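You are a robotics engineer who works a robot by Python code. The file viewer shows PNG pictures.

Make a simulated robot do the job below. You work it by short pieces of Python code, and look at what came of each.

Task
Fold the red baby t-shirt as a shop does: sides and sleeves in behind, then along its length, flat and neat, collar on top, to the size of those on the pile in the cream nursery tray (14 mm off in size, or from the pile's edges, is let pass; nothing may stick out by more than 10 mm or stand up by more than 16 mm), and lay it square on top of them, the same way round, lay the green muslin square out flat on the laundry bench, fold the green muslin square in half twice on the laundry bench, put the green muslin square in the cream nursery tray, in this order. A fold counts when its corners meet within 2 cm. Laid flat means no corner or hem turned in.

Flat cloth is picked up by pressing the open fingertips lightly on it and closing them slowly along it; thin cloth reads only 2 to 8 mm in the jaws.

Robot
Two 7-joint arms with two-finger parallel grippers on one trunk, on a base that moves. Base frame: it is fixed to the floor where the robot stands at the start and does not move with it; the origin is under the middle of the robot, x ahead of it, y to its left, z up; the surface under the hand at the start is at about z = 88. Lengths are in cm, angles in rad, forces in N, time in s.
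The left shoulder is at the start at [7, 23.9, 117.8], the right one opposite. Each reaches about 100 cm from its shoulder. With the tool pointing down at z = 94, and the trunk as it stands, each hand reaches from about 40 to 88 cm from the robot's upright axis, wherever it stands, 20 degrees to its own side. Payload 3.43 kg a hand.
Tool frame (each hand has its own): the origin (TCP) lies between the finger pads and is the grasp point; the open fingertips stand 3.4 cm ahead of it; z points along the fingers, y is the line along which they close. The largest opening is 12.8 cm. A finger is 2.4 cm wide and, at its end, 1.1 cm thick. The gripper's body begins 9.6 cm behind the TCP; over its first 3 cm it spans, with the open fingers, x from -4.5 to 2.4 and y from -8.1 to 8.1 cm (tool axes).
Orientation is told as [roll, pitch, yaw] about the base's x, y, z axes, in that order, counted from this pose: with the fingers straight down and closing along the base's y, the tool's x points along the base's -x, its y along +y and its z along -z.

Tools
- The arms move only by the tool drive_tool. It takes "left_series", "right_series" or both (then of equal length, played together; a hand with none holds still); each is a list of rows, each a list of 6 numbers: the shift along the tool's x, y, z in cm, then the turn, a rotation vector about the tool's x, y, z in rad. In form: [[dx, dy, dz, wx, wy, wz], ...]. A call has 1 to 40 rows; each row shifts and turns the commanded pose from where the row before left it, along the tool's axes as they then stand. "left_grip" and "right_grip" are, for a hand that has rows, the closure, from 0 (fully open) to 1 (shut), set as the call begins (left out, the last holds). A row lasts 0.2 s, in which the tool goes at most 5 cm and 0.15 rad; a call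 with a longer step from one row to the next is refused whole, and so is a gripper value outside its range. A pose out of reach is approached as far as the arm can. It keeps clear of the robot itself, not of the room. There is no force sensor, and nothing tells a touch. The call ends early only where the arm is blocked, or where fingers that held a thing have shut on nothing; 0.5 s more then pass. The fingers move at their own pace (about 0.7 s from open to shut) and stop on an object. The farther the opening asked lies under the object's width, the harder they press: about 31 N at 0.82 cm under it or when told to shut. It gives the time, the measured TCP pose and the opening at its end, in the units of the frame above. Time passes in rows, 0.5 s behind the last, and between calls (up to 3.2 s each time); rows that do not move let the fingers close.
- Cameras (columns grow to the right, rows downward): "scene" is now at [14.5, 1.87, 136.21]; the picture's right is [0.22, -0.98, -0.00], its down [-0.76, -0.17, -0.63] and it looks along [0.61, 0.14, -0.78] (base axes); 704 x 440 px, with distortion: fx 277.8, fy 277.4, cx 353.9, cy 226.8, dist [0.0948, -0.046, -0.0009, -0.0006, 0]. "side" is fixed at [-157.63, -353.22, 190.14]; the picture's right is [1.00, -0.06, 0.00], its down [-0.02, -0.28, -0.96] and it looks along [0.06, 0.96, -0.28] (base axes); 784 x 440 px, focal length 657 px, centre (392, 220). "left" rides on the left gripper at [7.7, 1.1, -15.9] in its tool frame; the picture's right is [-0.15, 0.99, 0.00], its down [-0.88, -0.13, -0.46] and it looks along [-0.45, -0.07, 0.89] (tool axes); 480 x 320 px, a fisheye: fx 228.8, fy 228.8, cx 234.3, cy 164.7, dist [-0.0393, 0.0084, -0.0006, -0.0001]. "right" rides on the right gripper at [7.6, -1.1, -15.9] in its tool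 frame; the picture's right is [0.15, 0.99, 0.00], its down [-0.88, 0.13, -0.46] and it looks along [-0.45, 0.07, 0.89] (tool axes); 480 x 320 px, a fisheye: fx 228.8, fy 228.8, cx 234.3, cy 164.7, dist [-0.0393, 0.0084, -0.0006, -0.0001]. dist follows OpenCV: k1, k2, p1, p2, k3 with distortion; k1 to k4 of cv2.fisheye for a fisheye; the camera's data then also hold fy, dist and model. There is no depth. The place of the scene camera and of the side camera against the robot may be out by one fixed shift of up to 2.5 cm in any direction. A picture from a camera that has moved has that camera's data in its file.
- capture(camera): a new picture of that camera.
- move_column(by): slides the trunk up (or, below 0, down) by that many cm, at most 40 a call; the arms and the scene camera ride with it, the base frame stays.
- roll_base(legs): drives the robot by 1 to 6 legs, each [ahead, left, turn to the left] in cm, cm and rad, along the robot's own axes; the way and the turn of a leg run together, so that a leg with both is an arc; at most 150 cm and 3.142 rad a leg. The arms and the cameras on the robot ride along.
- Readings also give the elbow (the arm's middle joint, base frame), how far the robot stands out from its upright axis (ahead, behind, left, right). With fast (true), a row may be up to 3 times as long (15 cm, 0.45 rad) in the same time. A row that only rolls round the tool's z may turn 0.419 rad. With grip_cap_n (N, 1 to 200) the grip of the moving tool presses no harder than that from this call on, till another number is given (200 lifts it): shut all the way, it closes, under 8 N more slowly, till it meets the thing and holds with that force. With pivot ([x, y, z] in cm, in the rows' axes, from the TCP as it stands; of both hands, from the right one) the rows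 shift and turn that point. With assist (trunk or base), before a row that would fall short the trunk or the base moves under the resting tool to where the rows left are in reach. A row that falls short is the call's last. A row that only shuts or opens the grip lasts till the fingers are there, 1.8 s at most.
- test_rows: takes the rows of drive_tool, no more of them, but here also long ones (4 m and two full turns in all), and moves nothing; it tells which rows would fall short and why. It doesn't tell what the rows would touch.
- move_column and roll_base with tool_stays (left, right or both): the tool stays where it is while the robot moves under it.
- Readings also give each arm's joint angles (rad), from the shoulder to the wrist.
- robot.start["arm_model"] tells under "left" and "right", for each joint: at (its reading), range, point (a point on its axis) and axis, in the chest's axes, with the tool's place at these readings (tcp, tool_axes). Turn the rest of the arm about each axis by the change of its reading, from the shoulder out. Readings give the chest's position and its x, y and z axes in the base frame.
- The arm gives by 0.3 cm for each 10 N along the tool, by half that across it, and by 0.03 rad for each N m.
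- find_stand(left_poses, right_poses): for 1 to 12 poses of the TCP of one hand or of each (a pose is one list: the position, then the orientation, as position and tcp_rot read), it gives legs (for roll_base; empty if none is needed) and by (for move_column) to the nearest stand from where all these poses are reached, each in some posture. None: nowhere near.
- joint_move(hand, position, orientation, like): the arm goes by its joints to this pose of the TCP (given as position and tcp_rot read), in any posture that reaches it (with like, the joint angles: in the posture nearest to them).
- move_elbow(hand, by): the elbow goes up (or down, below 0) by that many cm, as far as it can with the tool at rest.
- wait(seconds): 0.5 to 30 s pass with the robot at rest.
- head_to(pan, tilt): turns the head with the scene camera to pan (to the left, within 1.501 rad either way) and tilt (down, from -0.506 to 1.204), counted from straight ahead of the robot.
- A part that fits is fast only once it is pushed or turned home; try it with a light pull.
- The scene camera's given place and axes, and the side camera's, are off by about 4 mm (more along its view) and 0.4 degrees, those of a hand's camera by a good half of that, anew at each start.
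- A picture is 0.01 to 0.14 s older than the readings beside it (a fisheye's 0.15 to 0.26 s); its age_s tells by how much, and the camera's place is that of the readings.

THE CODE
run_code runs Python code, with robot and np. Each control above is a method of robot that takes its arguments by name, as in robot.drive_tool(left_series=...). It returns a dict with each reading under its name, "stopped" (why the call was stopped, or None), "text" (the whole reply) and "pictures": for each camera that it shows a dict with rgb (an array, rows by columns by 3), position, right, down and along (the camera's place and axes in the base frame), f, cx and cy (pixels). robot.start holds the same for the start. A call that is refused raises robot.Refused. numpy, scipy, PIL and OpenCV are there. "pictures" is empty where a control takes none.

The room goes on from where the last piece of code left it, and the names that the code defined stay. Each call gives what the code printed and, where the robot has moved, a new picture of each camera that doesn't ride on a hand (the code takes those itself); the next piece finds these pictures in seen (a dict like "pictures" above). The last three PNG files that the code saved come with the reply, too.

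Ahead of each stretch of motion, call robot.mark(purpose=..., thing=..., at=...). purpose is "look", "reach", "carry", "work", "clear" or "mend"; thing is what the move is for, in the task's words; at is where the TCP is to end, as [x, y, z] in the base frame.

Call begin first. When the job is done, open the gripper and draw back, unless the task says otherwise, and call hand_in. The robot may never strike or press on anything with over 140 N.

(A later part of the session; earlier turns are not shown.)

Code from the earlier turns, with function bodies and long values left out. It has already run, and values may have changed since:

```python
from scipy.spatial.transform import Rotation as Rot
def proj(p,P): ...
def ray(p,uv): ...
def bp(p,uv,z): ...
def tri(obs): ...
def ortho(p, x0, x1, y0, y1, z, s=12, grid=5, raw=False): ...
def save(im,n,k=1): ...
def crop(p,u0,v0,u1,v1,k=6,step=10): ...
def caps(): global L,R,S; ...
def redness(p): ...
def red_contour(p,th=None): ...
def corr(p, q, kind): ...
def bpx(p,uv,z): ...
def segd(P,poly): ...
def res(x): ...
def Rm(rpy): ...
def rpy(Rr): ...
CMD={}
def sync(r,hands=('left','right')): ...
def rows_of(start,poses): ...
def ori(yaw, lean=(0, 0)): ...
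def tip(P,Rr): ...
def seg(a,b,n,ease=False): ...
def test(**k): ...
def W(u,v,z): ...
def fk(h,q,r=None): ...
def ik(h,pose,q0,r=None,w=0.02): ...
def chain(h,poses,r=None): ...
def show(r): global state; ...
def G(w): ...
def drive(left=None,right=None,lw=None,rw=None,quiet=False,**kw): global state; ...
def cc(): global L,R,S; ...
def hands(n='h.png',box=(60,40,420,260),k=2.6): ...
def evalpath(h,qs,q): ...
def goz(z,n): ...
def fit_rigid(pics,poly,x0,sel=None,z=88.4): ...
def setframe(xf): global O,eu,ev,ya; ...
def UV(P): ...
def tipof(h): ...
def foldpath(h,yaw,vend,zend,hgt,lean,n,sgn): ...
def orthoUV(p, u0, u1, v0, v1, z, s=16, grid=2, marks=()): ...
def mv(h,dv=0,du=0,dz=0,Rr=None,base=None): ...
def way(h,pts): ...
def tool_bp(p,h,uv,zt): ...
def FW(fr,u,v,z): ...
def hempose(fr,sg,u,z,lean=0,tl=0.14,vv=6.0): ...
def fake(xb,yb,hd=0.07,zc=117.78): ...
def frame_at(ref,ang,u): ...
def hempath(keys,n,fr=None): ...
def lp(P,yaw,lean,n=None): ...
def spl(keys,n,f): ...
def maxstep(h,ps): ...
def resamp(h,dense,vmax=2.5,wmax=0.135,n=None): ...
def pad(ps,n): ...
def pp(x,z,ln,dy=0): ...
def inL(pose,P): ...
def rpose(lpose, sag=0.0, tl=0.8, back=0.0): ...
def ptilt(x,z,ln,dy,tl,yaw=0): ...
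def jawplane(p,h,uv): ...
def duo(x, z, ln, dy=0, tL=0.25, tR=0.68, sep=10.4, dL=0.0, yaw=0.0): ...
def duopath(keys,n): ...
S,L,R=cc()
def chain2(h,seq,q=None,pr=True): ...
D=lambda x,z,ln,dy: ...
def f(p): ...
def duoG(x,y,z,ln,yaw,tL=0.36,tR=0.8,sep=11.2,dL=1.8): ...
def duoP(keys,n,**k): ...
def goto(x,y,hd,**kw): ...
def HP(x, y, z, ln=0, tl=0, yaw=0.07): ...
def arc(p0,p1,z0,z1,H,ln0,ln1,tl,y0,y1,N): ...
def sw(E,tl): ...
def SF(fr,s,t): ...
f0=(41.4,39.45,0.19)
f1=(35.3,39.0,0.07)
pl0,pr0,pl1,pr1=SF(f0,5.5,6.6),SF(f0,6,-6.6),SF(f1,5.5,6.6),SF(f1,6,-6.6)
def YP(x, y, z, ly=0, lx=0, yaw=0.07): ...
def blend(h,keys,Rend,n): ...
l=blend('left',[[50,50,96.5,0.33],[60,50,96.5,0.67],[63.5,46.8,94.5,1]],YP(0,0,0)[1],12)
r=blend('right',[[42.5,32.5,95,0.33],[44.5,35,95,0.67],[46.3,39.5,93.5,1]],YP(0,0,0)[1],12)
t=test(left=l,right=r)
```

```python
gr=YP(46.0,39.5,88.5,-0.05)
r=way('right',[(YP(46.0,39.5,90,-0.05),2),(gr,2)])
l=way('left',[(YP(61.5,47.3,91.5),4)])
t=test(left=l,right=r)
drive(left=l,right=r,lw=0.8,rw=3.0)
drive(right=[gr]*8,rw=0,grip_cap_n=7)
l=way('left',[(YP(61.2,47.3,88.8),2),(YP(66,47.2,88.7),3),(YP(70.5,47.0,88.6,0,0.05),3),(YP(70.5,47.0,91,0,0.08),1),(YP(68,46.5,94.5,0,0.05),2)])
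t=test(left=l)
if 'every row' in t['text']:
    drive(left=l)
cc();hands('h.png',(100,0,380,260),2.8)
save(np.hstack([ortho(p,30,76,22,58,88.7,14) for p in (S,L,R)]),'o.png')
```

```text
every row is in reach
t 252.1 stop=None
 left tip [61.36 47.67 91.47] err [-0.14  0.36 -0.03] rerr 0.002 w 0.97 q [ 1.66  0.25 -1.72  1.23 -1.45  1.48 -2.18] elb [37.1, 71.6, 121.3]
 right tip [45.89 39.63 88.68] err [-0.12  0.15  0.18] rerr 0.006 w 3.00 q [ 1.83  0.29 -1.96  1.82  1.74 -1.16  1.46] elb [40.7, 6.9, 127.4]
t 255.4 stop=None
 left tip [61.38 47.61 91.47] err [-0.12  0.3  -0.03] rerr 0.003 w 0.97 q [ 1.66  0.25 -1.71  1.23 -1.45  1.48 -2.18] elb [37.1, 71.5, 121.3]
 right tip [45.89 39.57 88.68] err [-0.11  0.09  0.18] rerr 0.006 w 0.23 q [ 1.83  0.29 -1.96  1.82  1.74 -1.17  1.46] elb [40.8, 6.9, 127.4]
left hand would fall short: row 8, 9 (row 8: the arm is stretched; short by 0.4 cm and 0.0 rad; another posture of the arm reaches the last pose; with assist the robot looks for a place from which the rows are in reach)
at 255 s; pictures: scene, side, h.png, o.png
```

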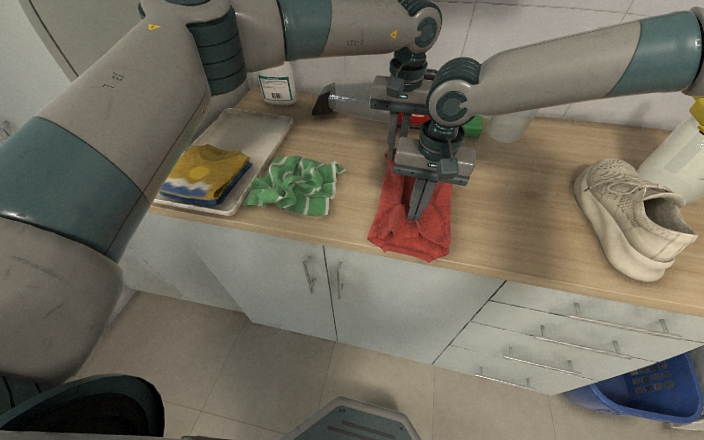

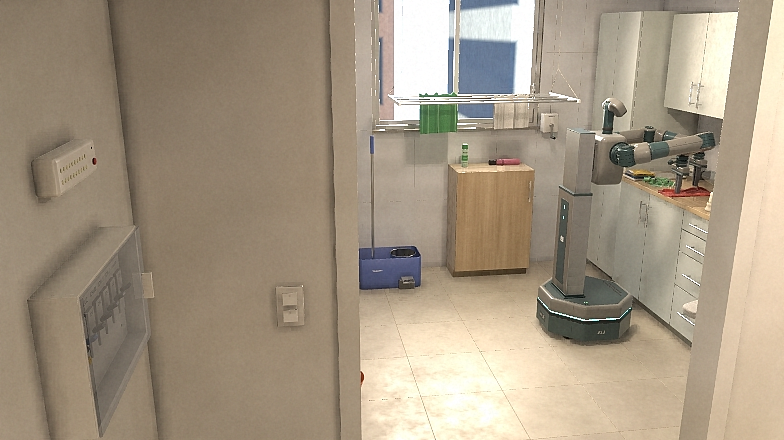

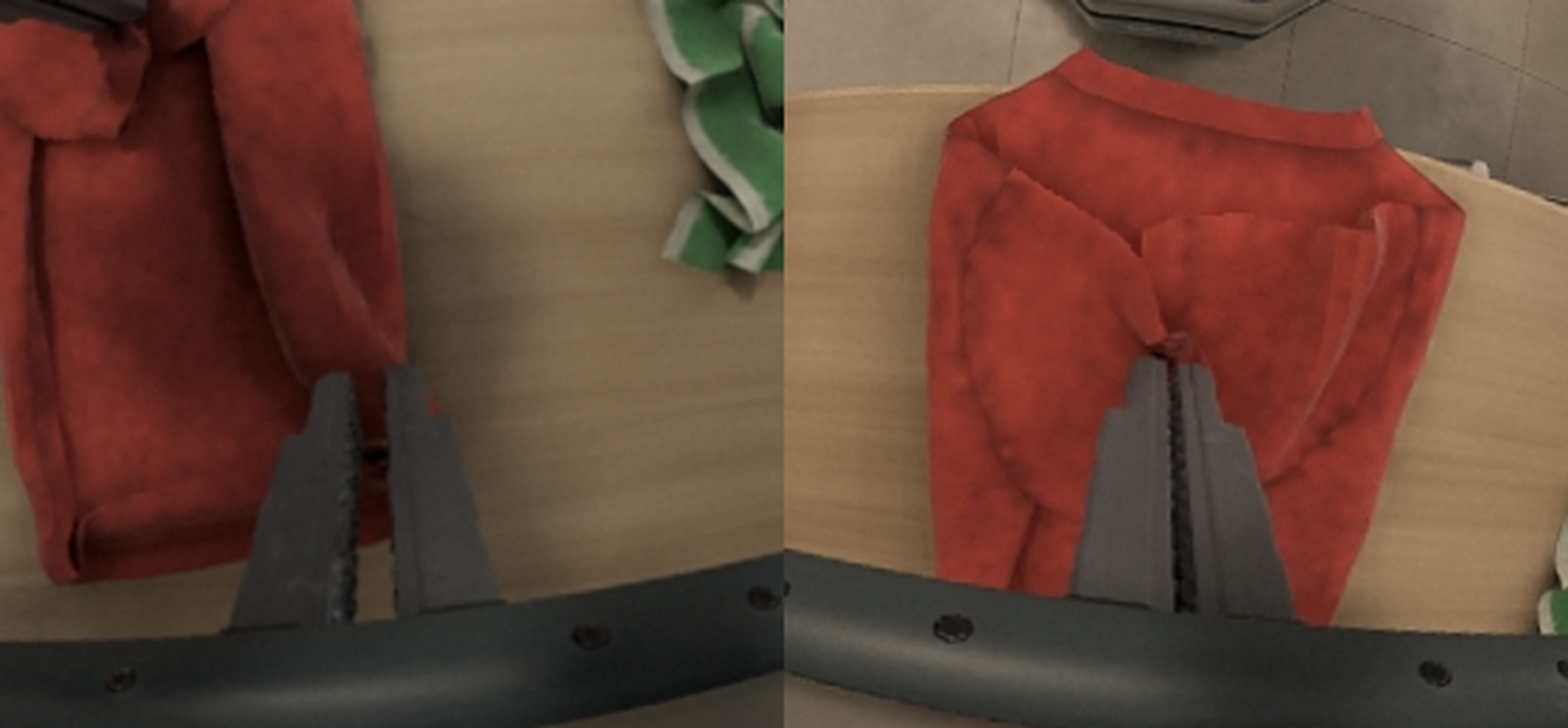

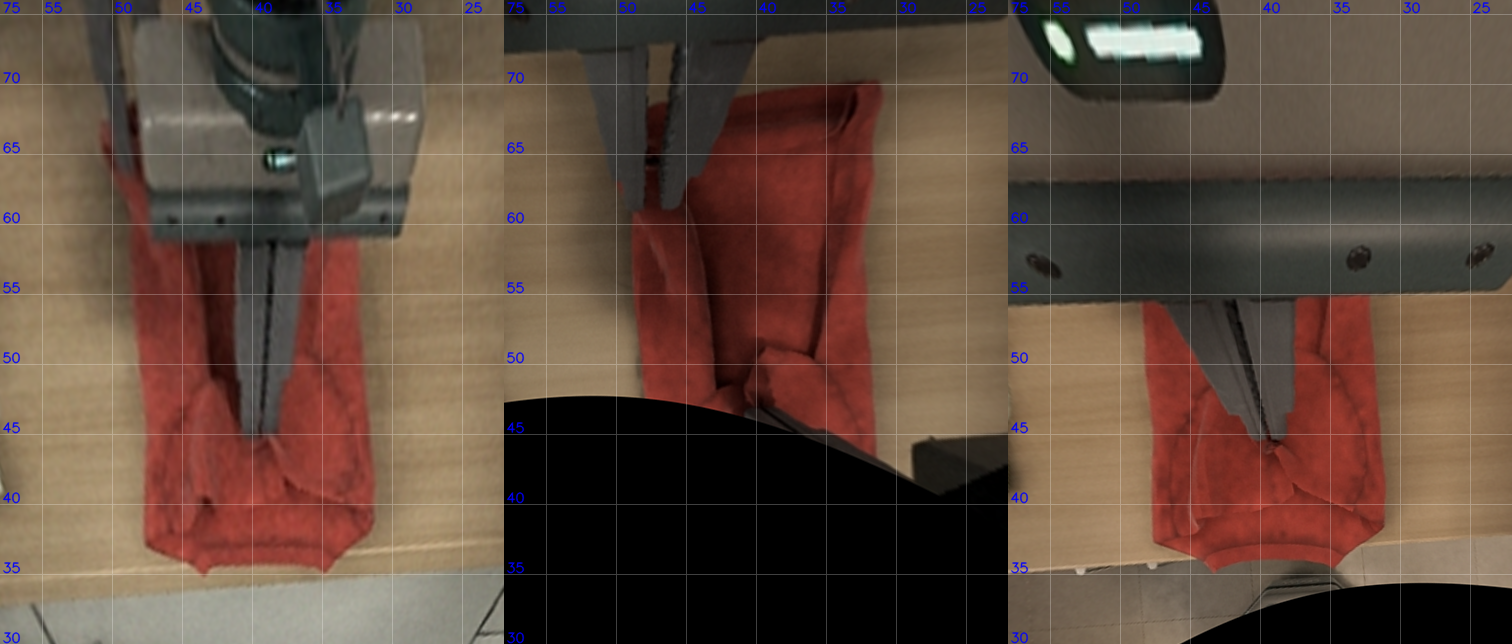

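```python
l=way('left',[(YP(61.2,47.2,88.85,0,0.03),2),(YP(66,47.1,88.8,0,0.1),3),(YP(70.3,46.9,88.75,0,0.18),3),(YP(70.3,46.9,91,0,0.2),1),(YP(68,46.3,94.5,0,0.12),2)])
t=test(left=l)
if 'every row' in t['text']:
    drive(left=l)
cc();hands('h.png',(100,0,380,260),2.8)
save(np.hstack([ortho(p,30,76,22,58,88.7,14) for p in (S,L,R)]),'o.png')
```

```text
left hand would fall short: row 7, 8, 9 (row 7: the arm is stretched; short by 1.1 cm and 0.017 rad; another posture of the arm reaches the last pose; with assist the robot looks for a place from which the rows are in reach)
at 255 s; pictures: scene, side, h.png, o.png
```

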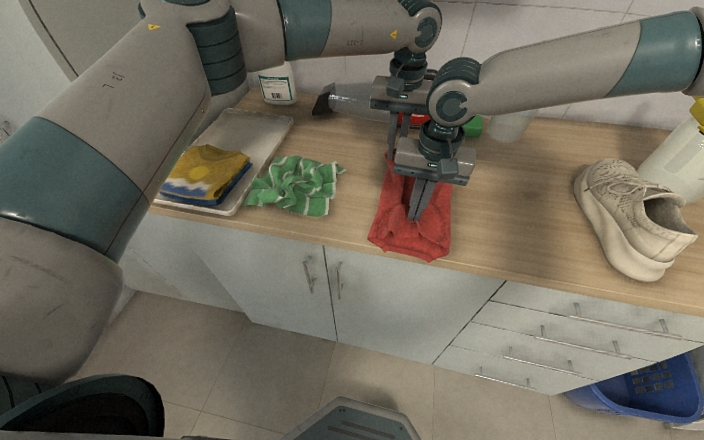

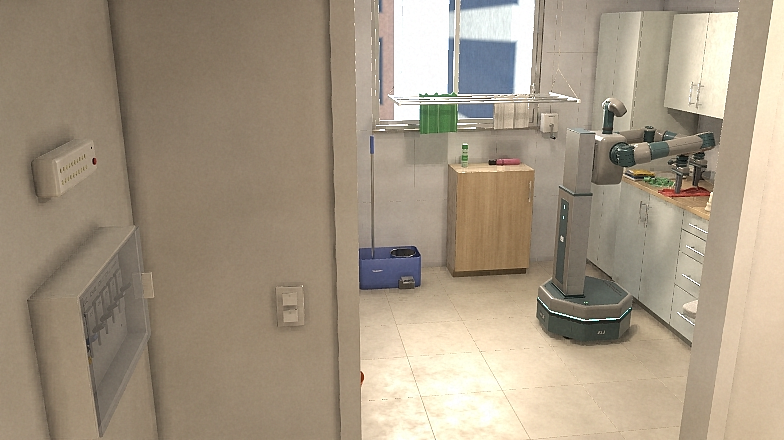

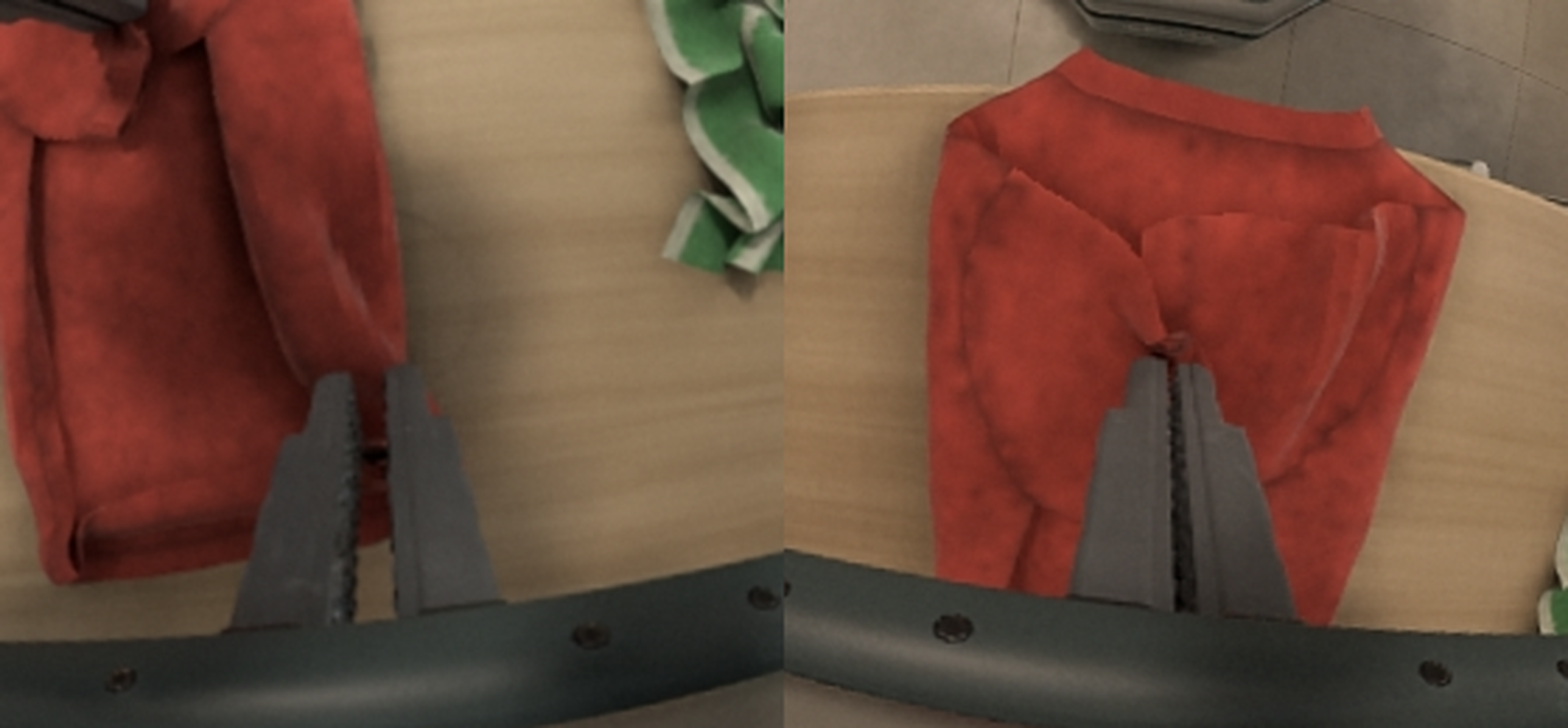

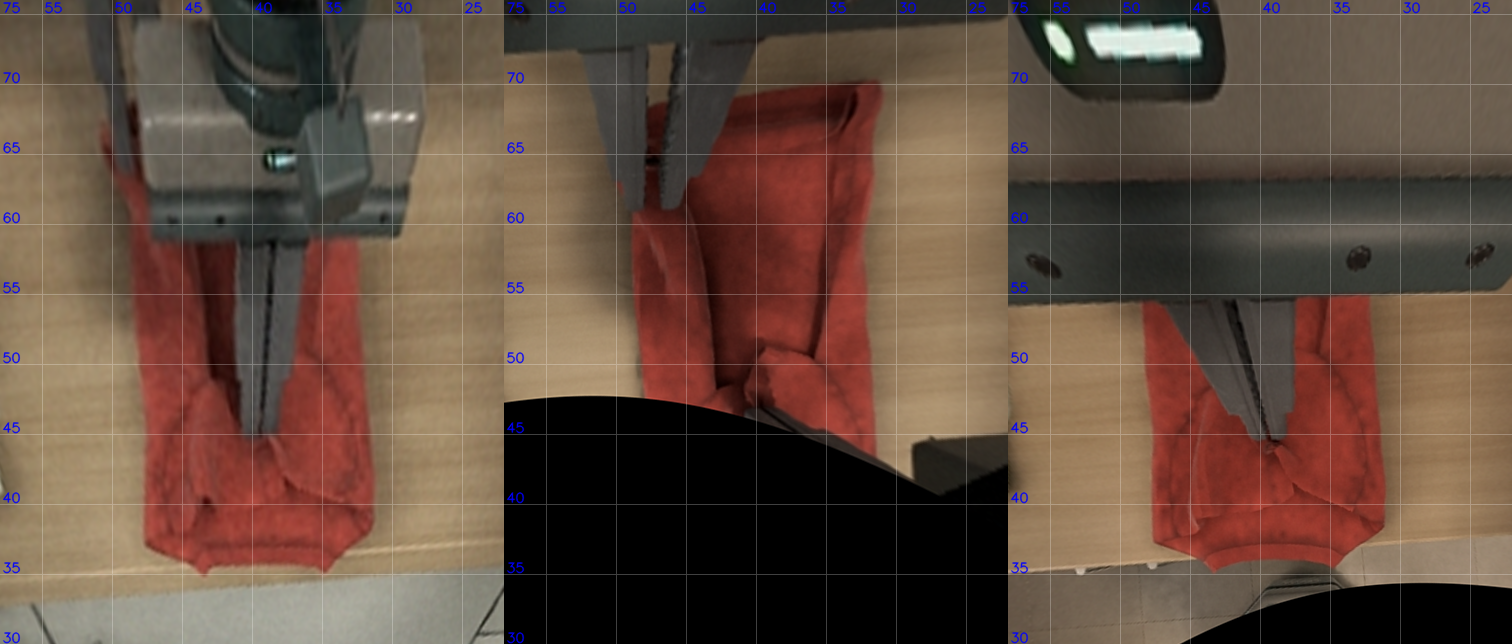

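```python
def YP(x,y,z,ly=0,lx=0,yaw=0.07):
    e_=np.array([np.cos(yaw),np.sin(yaw)]);n_=np.array([-e_[1],e_[0]])
    return tip([x,y,z],ori(yaw,ly*n_)@Rot.from_rotvec([0,-lx,0]).as_matrix())
l=way('left',[(YP(61.2,47.2,88.8,0,0.0),2),(YP(66,47.1,88.75,0,0.05),3),(YP(70.3,46.9,88.7,0,0.12),3),(YP(70.3,46.9,91,0,0.14),1),(YP(68,46.3,94.5,0,0.08),2)])
t=test(left=l)
if 'every row' in t['text']:
    drive(left=l)
cc();hands('h.png',(100,0,380,260),2.8)
save(np.hstack([ortho(p,30,76,22,58,88.7,14) for p in (S,L,R)]),'o.png')
```

```text
every row is in reach
t 258.2 stop=None
 left tip [67.94 46.56 94.46] err [-0.08  0.27 -0.04] rerr 0.005 w 0.84 q [ 1.68  0.13 -1.69  0.96 -1.48  1.48 -2.33] elb [38.0, 66.6, 122.2]
 right tip [45.9  39.57 88.68] err [-0.1   0.09  0.18] rerr 0.006 w 0.23 q [ 1.83  0.29 -1.96  1.82  1.74 -1.16  1.46] elb [40.8, 6.9, 127.4]
at 258 s; pictures: scene, side, h.png, o.png
```

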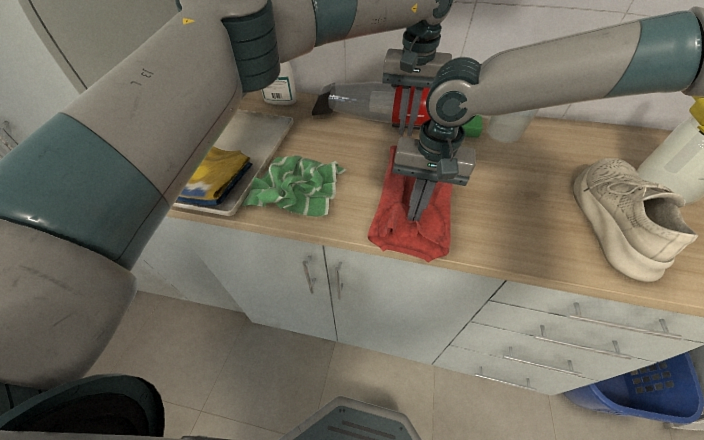

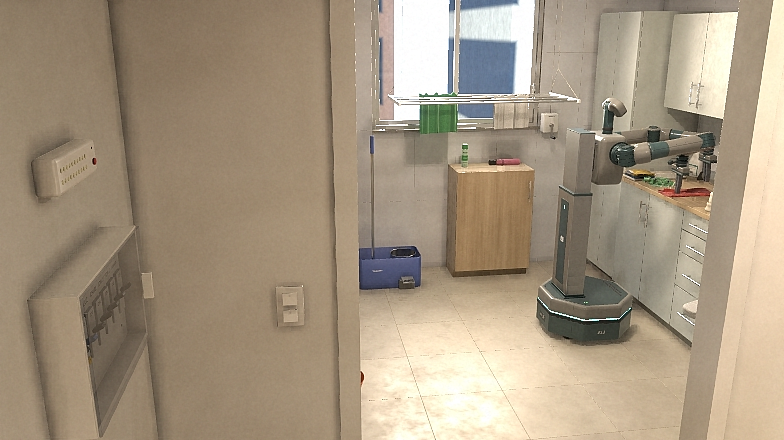

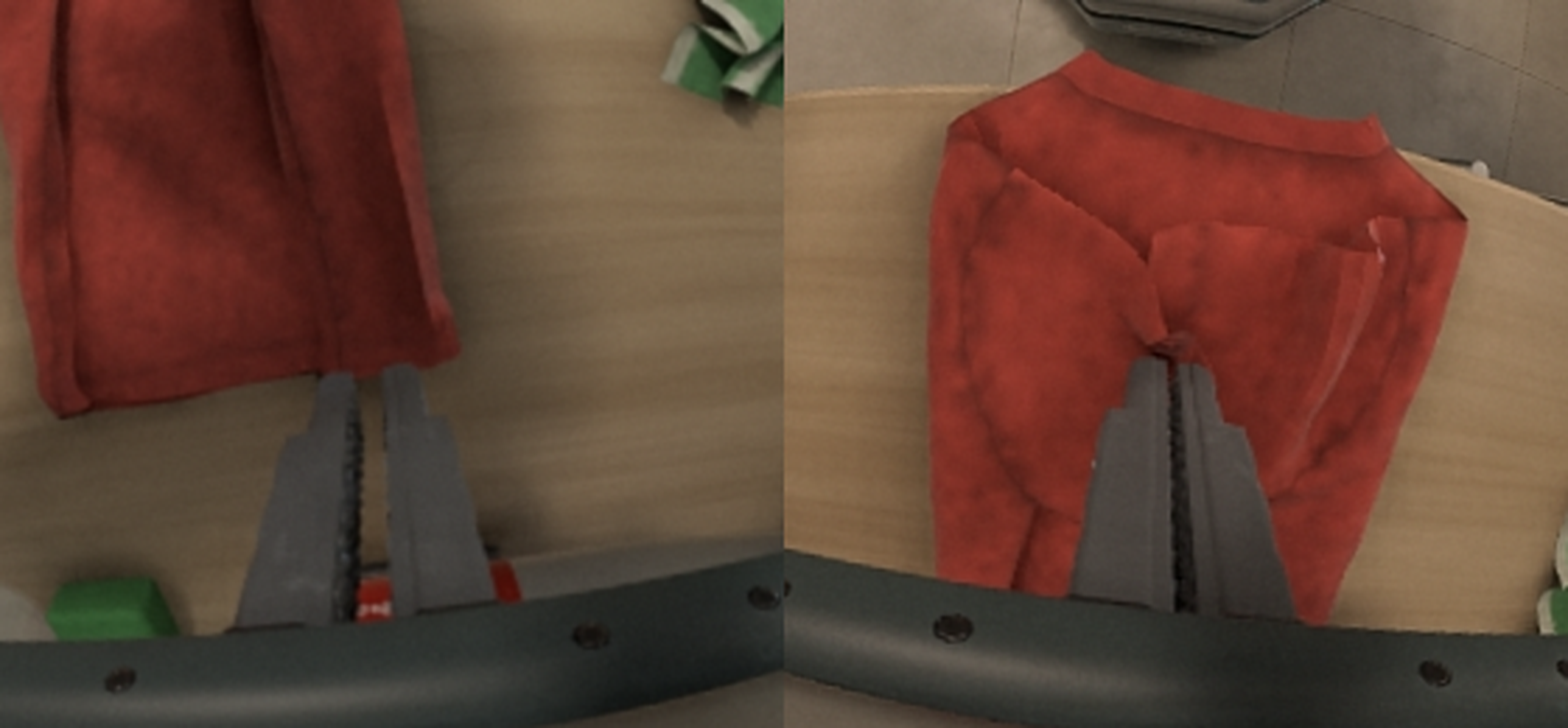

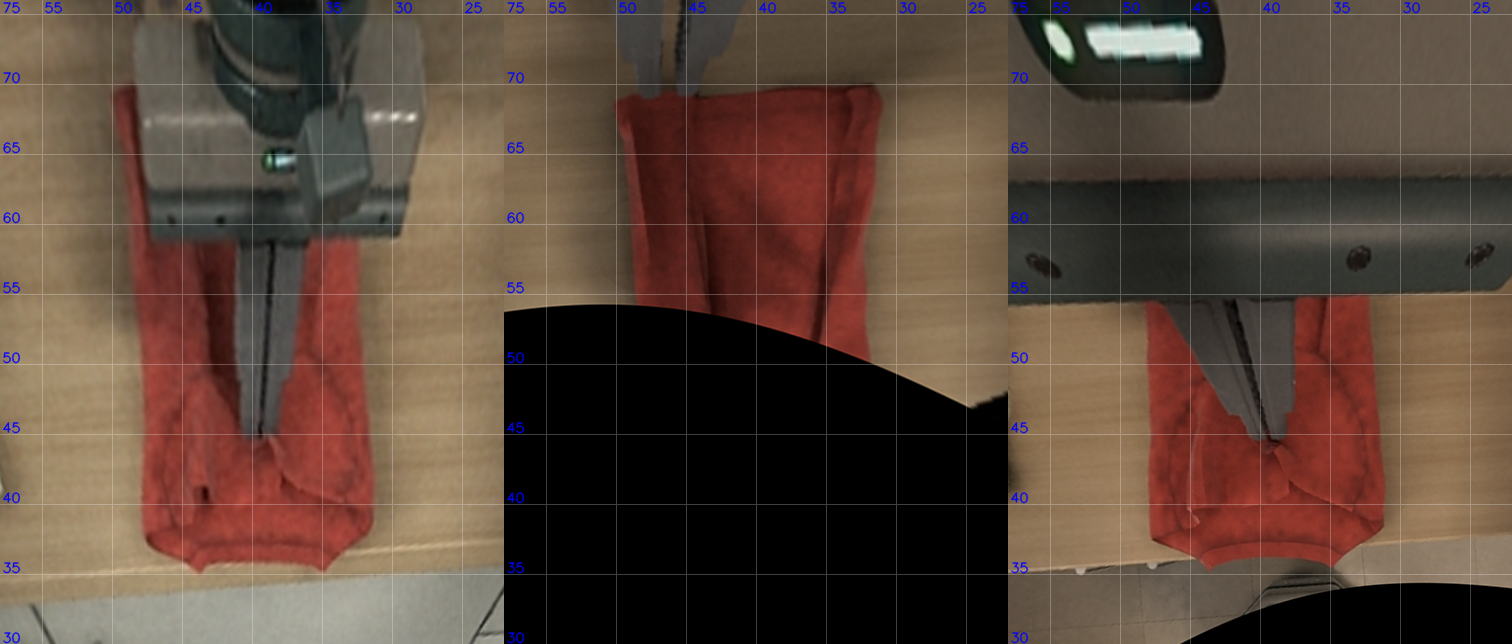

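```python
def arcY(p0,p1,z0,z1,H,ly0,ly1,N,lx=0,yaw0=0.07,yaw1=0.07):
    o=[]
    for i in range(1,N+1):
        t=i/N;th=np.pi*t;s=(1-np.cos(th))/2;p=np.array(p0)*(1-s)+np.array(p1)*s
        o.append(YP(p[0],p[1],z0+(z1-z0)*t+H*np.sin(th),ly0+(ly1-ly0)*t,lx,yaw0+(yaw1-yaw0)*s))
    return o
r=arcY((46,39.5),(47.3,23.6),88.5,90.0,6.0,-0.05,-0.6,10)
t=test(right=r)
if 'every row' in t['text']:
    robot.mark(purpose='mend',thing='red baby t-shirt',at=[float(v) for v in r[-1][0]])
    drive(right=r,rw=0,grip_cap_n=12)
cc();hands('h.png',(60,0,420,260),2.2)
save(np.hstack([ortho(p,30,76,16,52,88.6,14) for p in (S,L,R)]),'o.png')
```

```text
every row is in reach
t 261.5 stop=None
 left tip [67.96 46.47 94.44] err [-0.05  0.18 -0.06] rerr 0.004 w 0.84 q [ 1.69  0.13 -1.72  0.95 -1.46  1.47 -2.34] elb [38.0, 66.5, 122.6]
 right tip [47.31 23.75 90.1 ] err [-0.    0.17  0.11] rerr 0.006 w 0.21 q [ 1.66  0.97 -1.83  1.95  1.94 -0.9   0.81] elb [28.6, -18.3, 119.4]
at 262 s; pictures: scene, side, h.png, o.png
```

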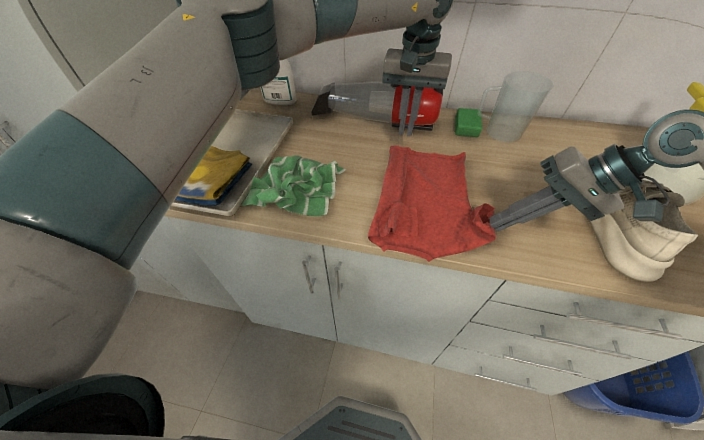

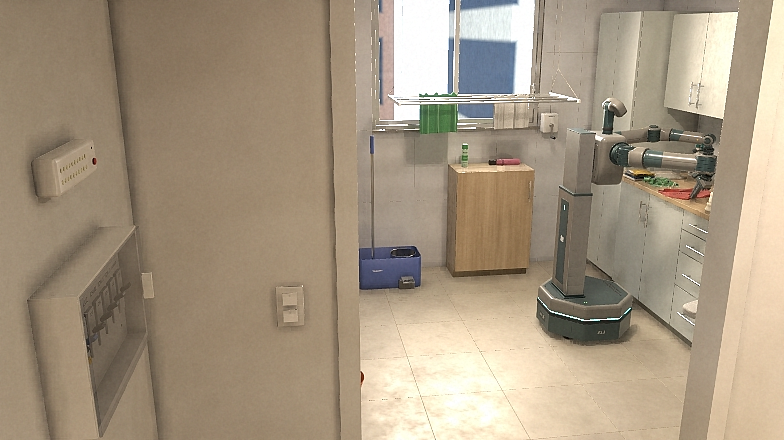

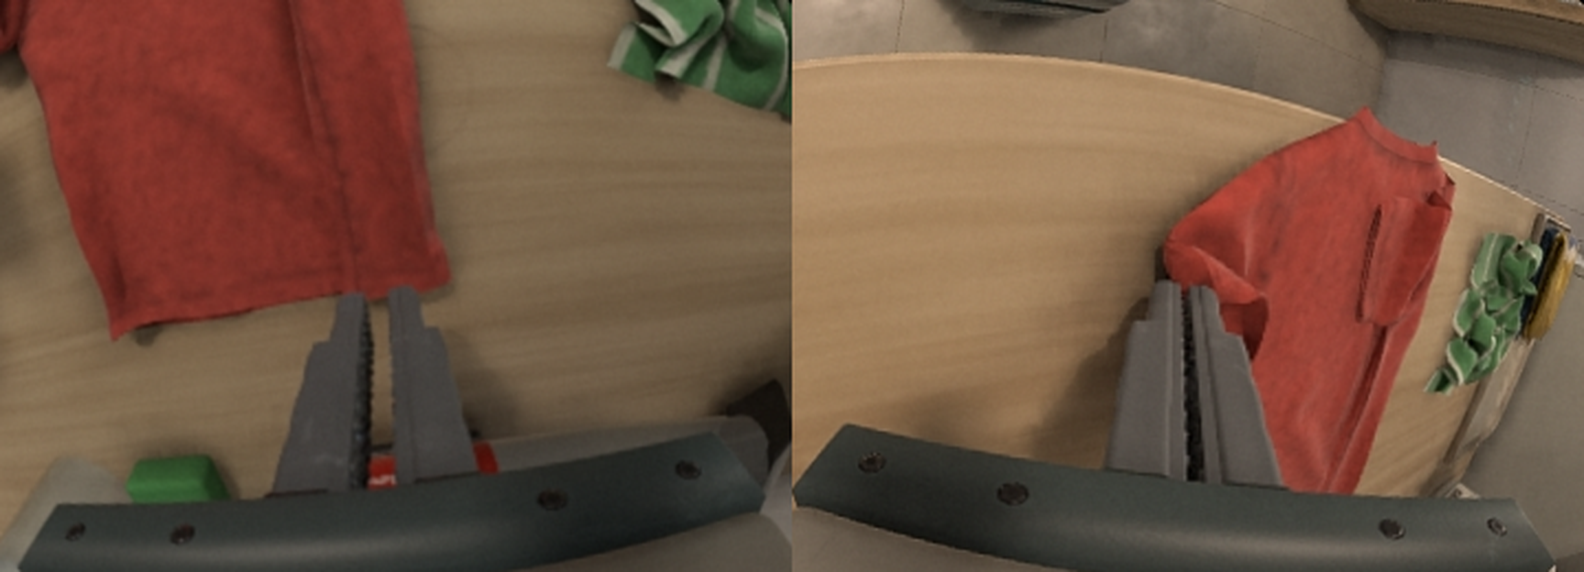

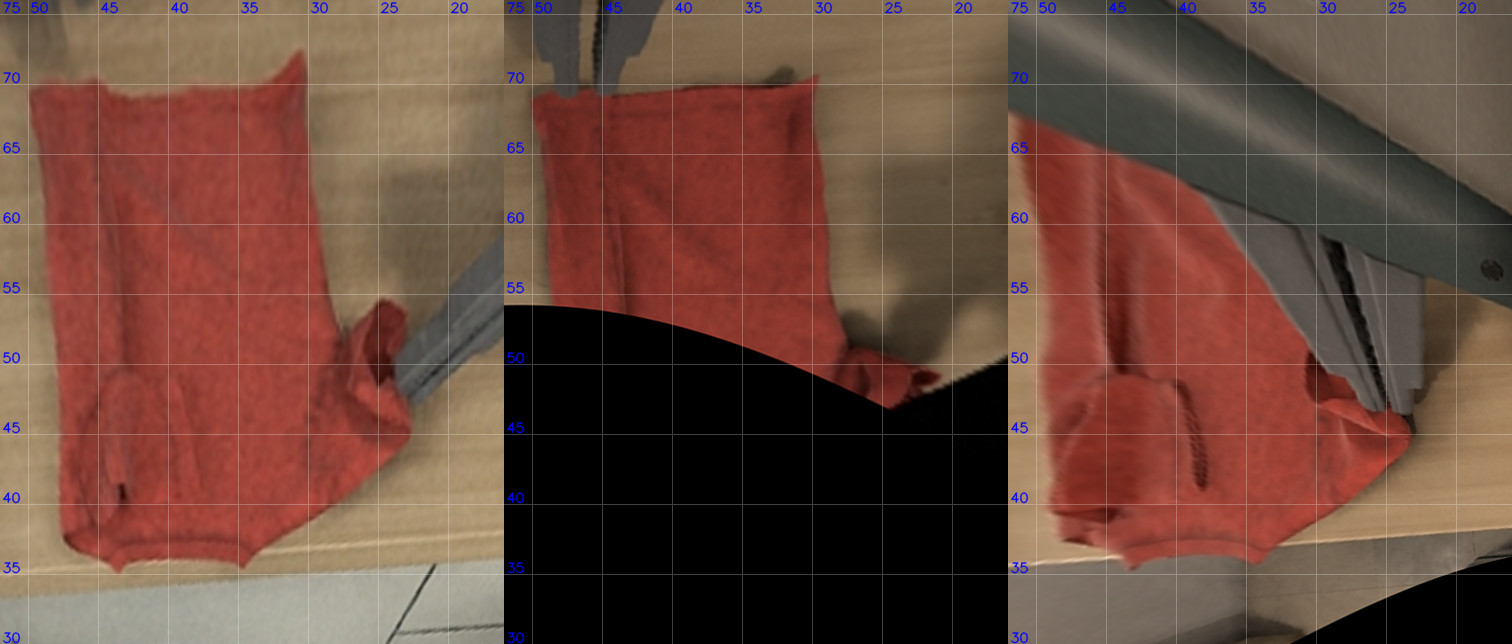

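```python
gl=YP(43.4,40.1,88.35,0,0,0.15)
l=spl([[*tipof('left'),0.08,0.07],[57,44.5,95.5,0.04,0.1],[46,41,93,0,0.14],[43.4,40.1,90,0,0.15]],8,lambda p:YP(p[0],p[1],p[2],0,p[3],p[4]))
l+=seg(l[-1],gl,2)
t=test(left=l)
if 'every row' in t['text']:
    robot.mark(purpose='mend',thing='red baby t-shirt',at=[float(v) for v in gl[0]])
    drive(left=l,lw=3.0)
    drive(left=[gl]*8,lw=0,grip_cap_n=7)
    l=way('left',[(YP(43.6,40.0,89.3,0,0,0.2),1),(YP(45.9,38.8,89.5,-0.1,0,0.55),4)])
    drive(left=l,lw=0,grip_cap_n=12)
cc();hands('h.png',(60,0,420,260),2.2)
save(np.hstack([ortho(p,30,76,16,52,88.6,14) for p in (S,L,R)]),'o.png')
```

```text
every row is in reach
t 264.3 stop=None
 left tip [43.3  40.21 88.5 ] err [-0.1   0.13  0.15] rerr 0.006 w 2.92 q [ 1.68  0.29 -1.76  1.86 -1.52  1.38 -1.51] elb [36.6, 73.1, 121.8]
 right tip [47.28 23.74 90.09] err [-0.03  0.16  0.1 ] rerr 0.006 w 0.21 q [ 1.66  0.97 -1.83  1.95  1.95 -0.9   0.8 ] elb [28.6, -18.3, 119.2]
t 267.7 stop=None
 left tip [43.32 40.19 88.51] err [-0.07  0.12  0.16] rerr 0.008 w 0.55 q [ 1.68  0.29 -1.76  1.86 -1.52  1.38 -1.52] elb [36.6, 73.2, 121.7]
 right tip [47.27 23.75 90.1 ] err [-0.04  0.17  0.11] rerr 0.006 w 0.21 q [ 1.66  0.97 -1.83  1.95  1.95 -0.91  0.8 ] elb [28.6, -18.3, 119.2]
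t 269.3 stop=None
 left tip [45.81 38.98 89.52] err [-0.07  0.19  0.02] rerr 0.007 w 0.49 q [ 1.7   0.19 -1.77  1.67 -1.42  1.47 -1.21] elb [37.5, 68.9, 122.6]
 right tip [47.3  23.73 90.09] err [-0.01  0.15  0.1 ] rerr 0.006 w 0.21 q [ 1.66  0.97 -1.83  1.95  1.95 -0.91  0.81] elb [28.6, -18.3, 119.3]
at 270 s; pictures: scene, side, h.png, o.png
```

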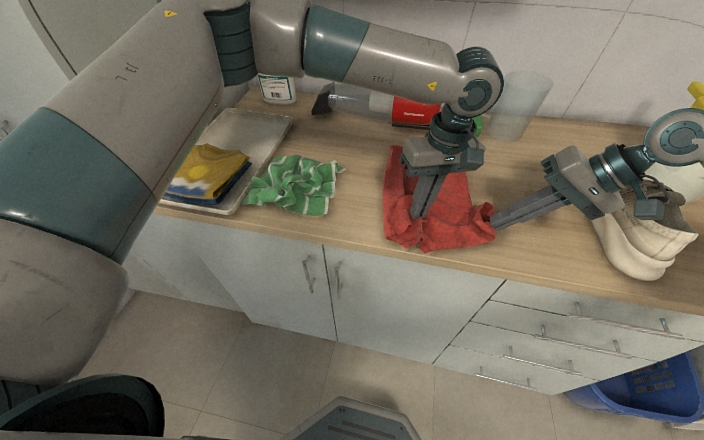

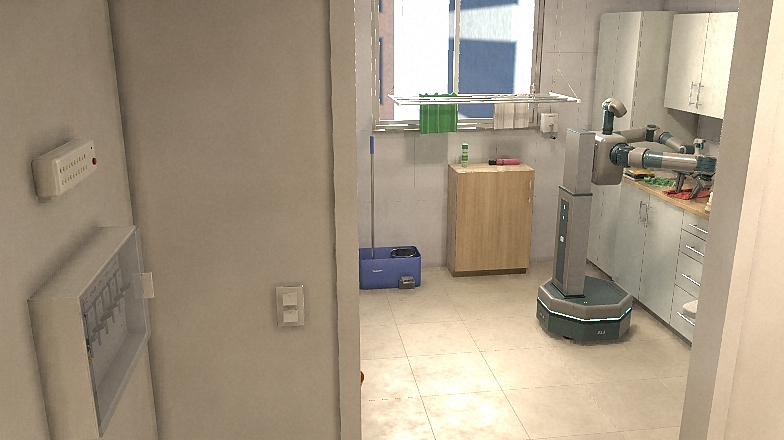

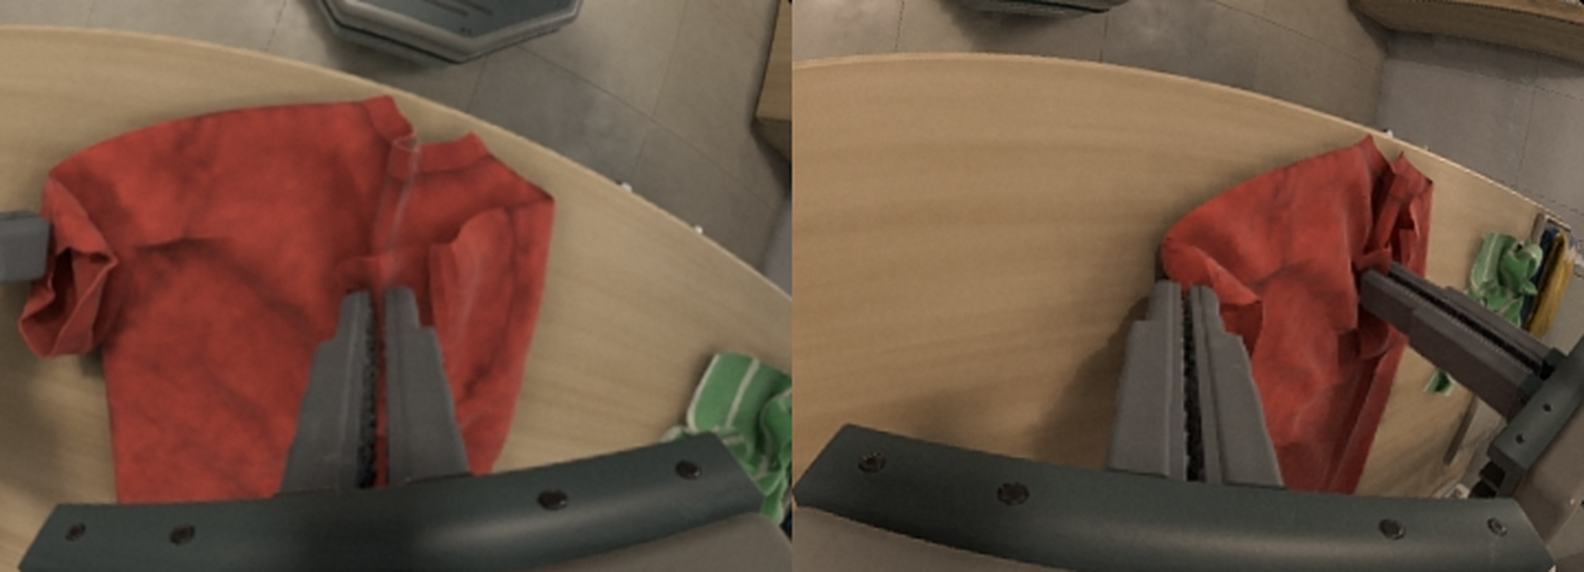

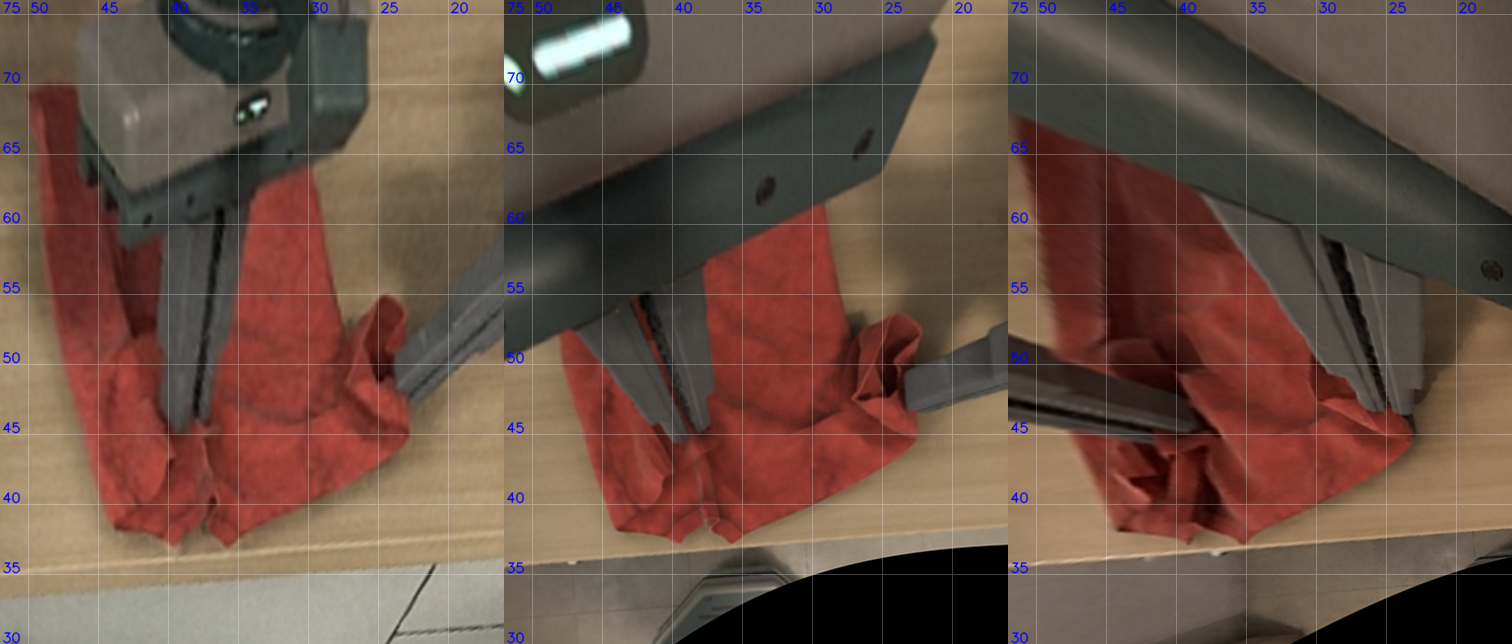

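```python
gl=YP(43.4,41.4,88.42,0.04,0,0.12)
l=way('left',[(YP(43.4,41.4,89.3,0.04,0,0.12),4),(gl,2)])
r=way('right',[(YP(46.8,24.0,89.8,-0.35),6)])
drive(left=l,right=r,quiet=True)
drive(left=[gl]*6,right=[CMD['right']]*2+seg(CMD['right'],YP(46.2,21.3,89.6,-0.3),4),lw=1.3)
cc();hands('h.png',(100,20,380,240),2.8)
save(np.hstack([ortho(p,30,76,16,52,88.6,14) for p in (S,L,R)]),'o.png')
```

```text
t 278.1 stop=None
 left tip [43.33 41.51 88.54] err [-0.07  0.11  0.12] rerr 0.002 w 1.30 q [ 1.68  0.34 -1.76  1.9  -1.53  1.35 -1.56] elb [35.9, 75.3, 121.5]
 right tip [46.14 21.5  89.73] err [-0.07  0.19  0.13] rerr 0.005 w 0.21 q [ 1.78  0.88 -1.92  2.02  1.76 -1.08  1.06] elb [30.7, -15.7, 122.9]
at 278 s; pictures: scene, side, h.png, o.png
```

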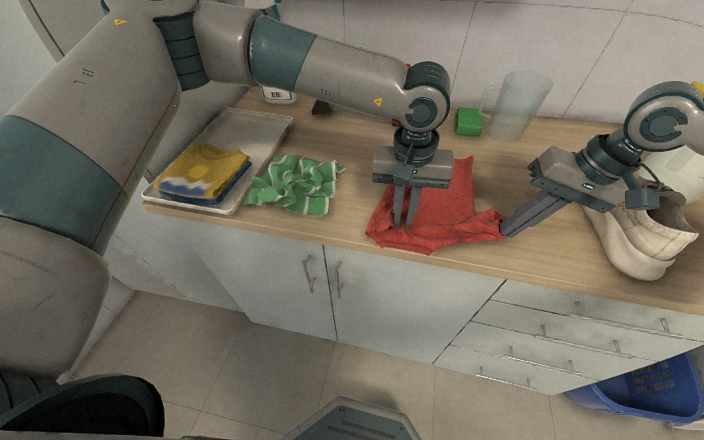

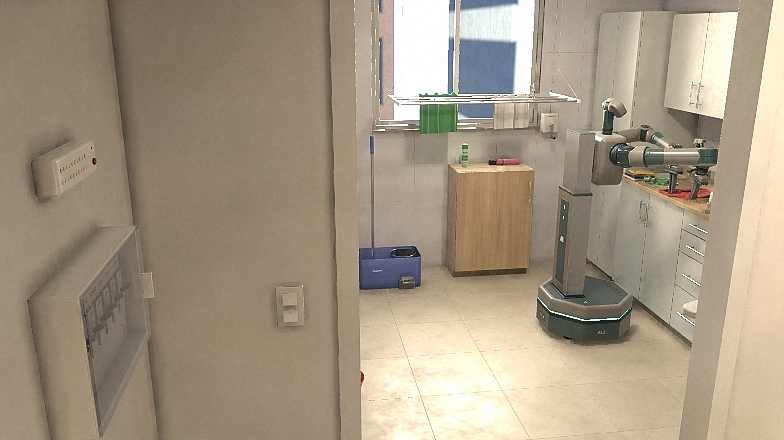

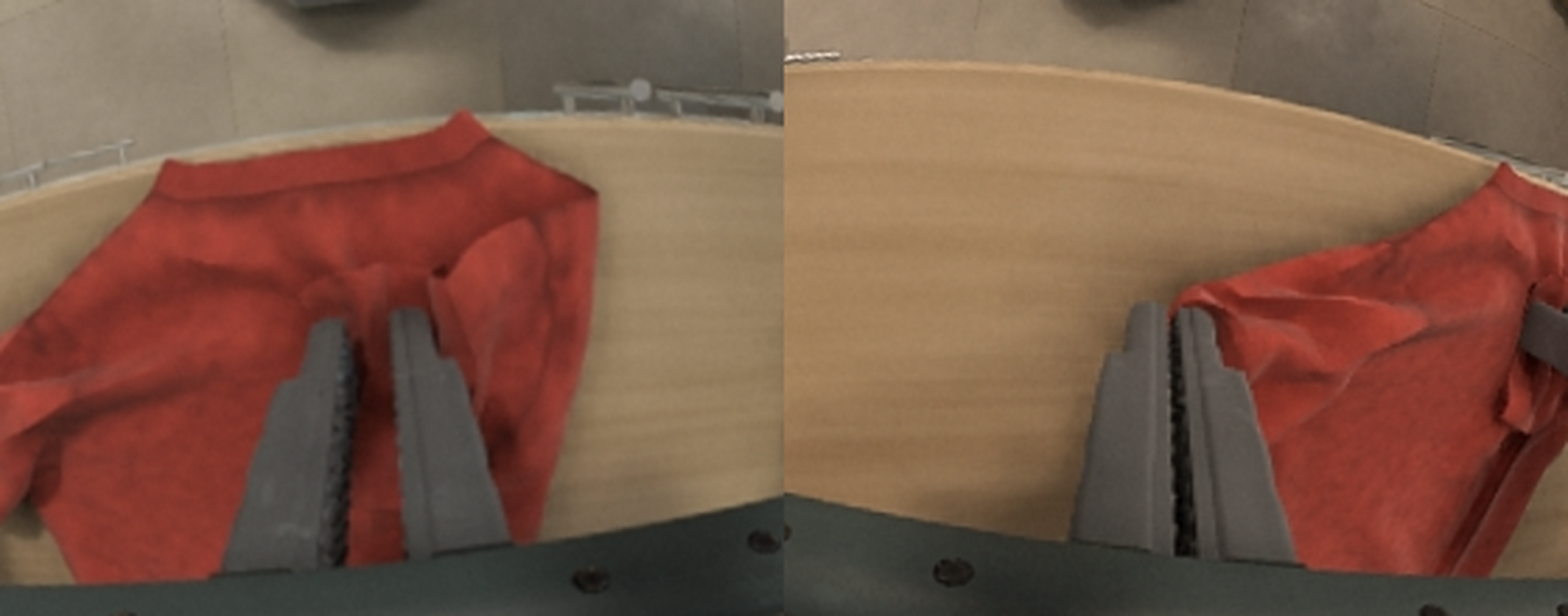

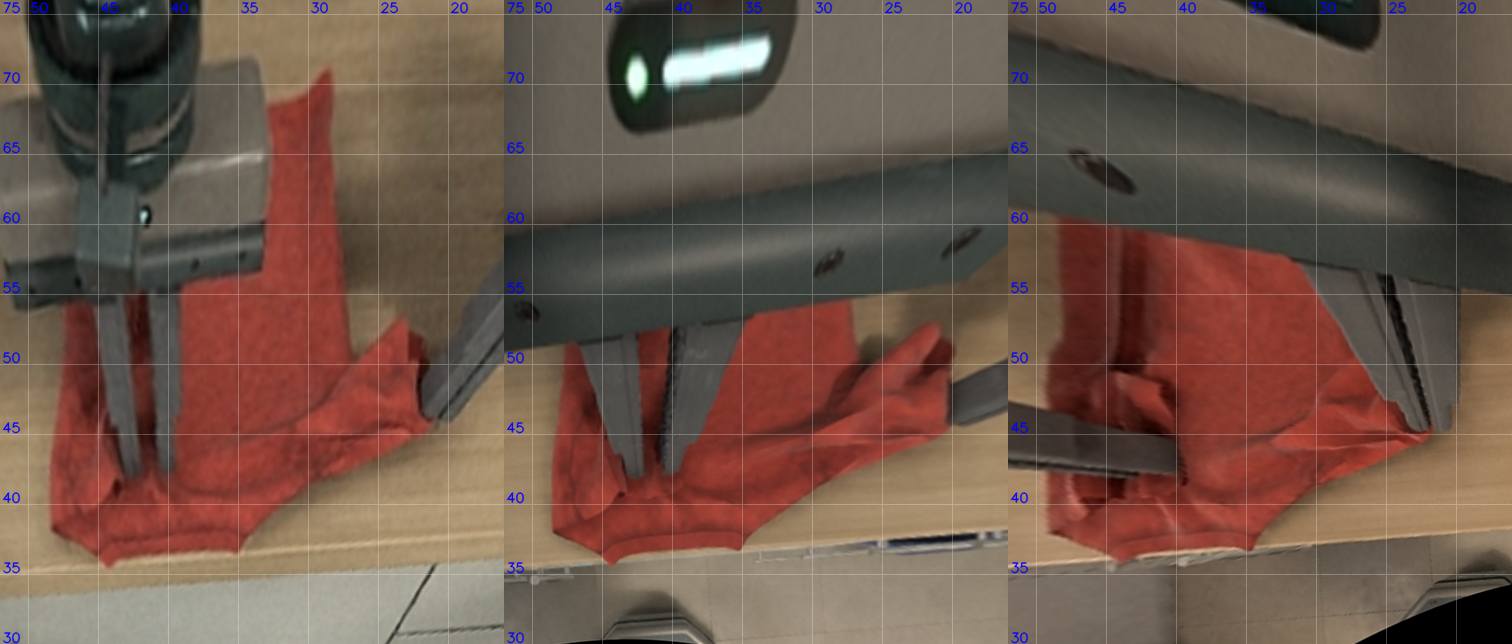

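```python
save(crop(L,190,80,330,230,7),'a1.png')
save(crop(R,330,70,420,230,6),'a2.png')
save(crop(S,360,190,450,260,11),'a3.png')
```

```text
at 278 s; pictures: a1.png, a2.png, a3.png
```

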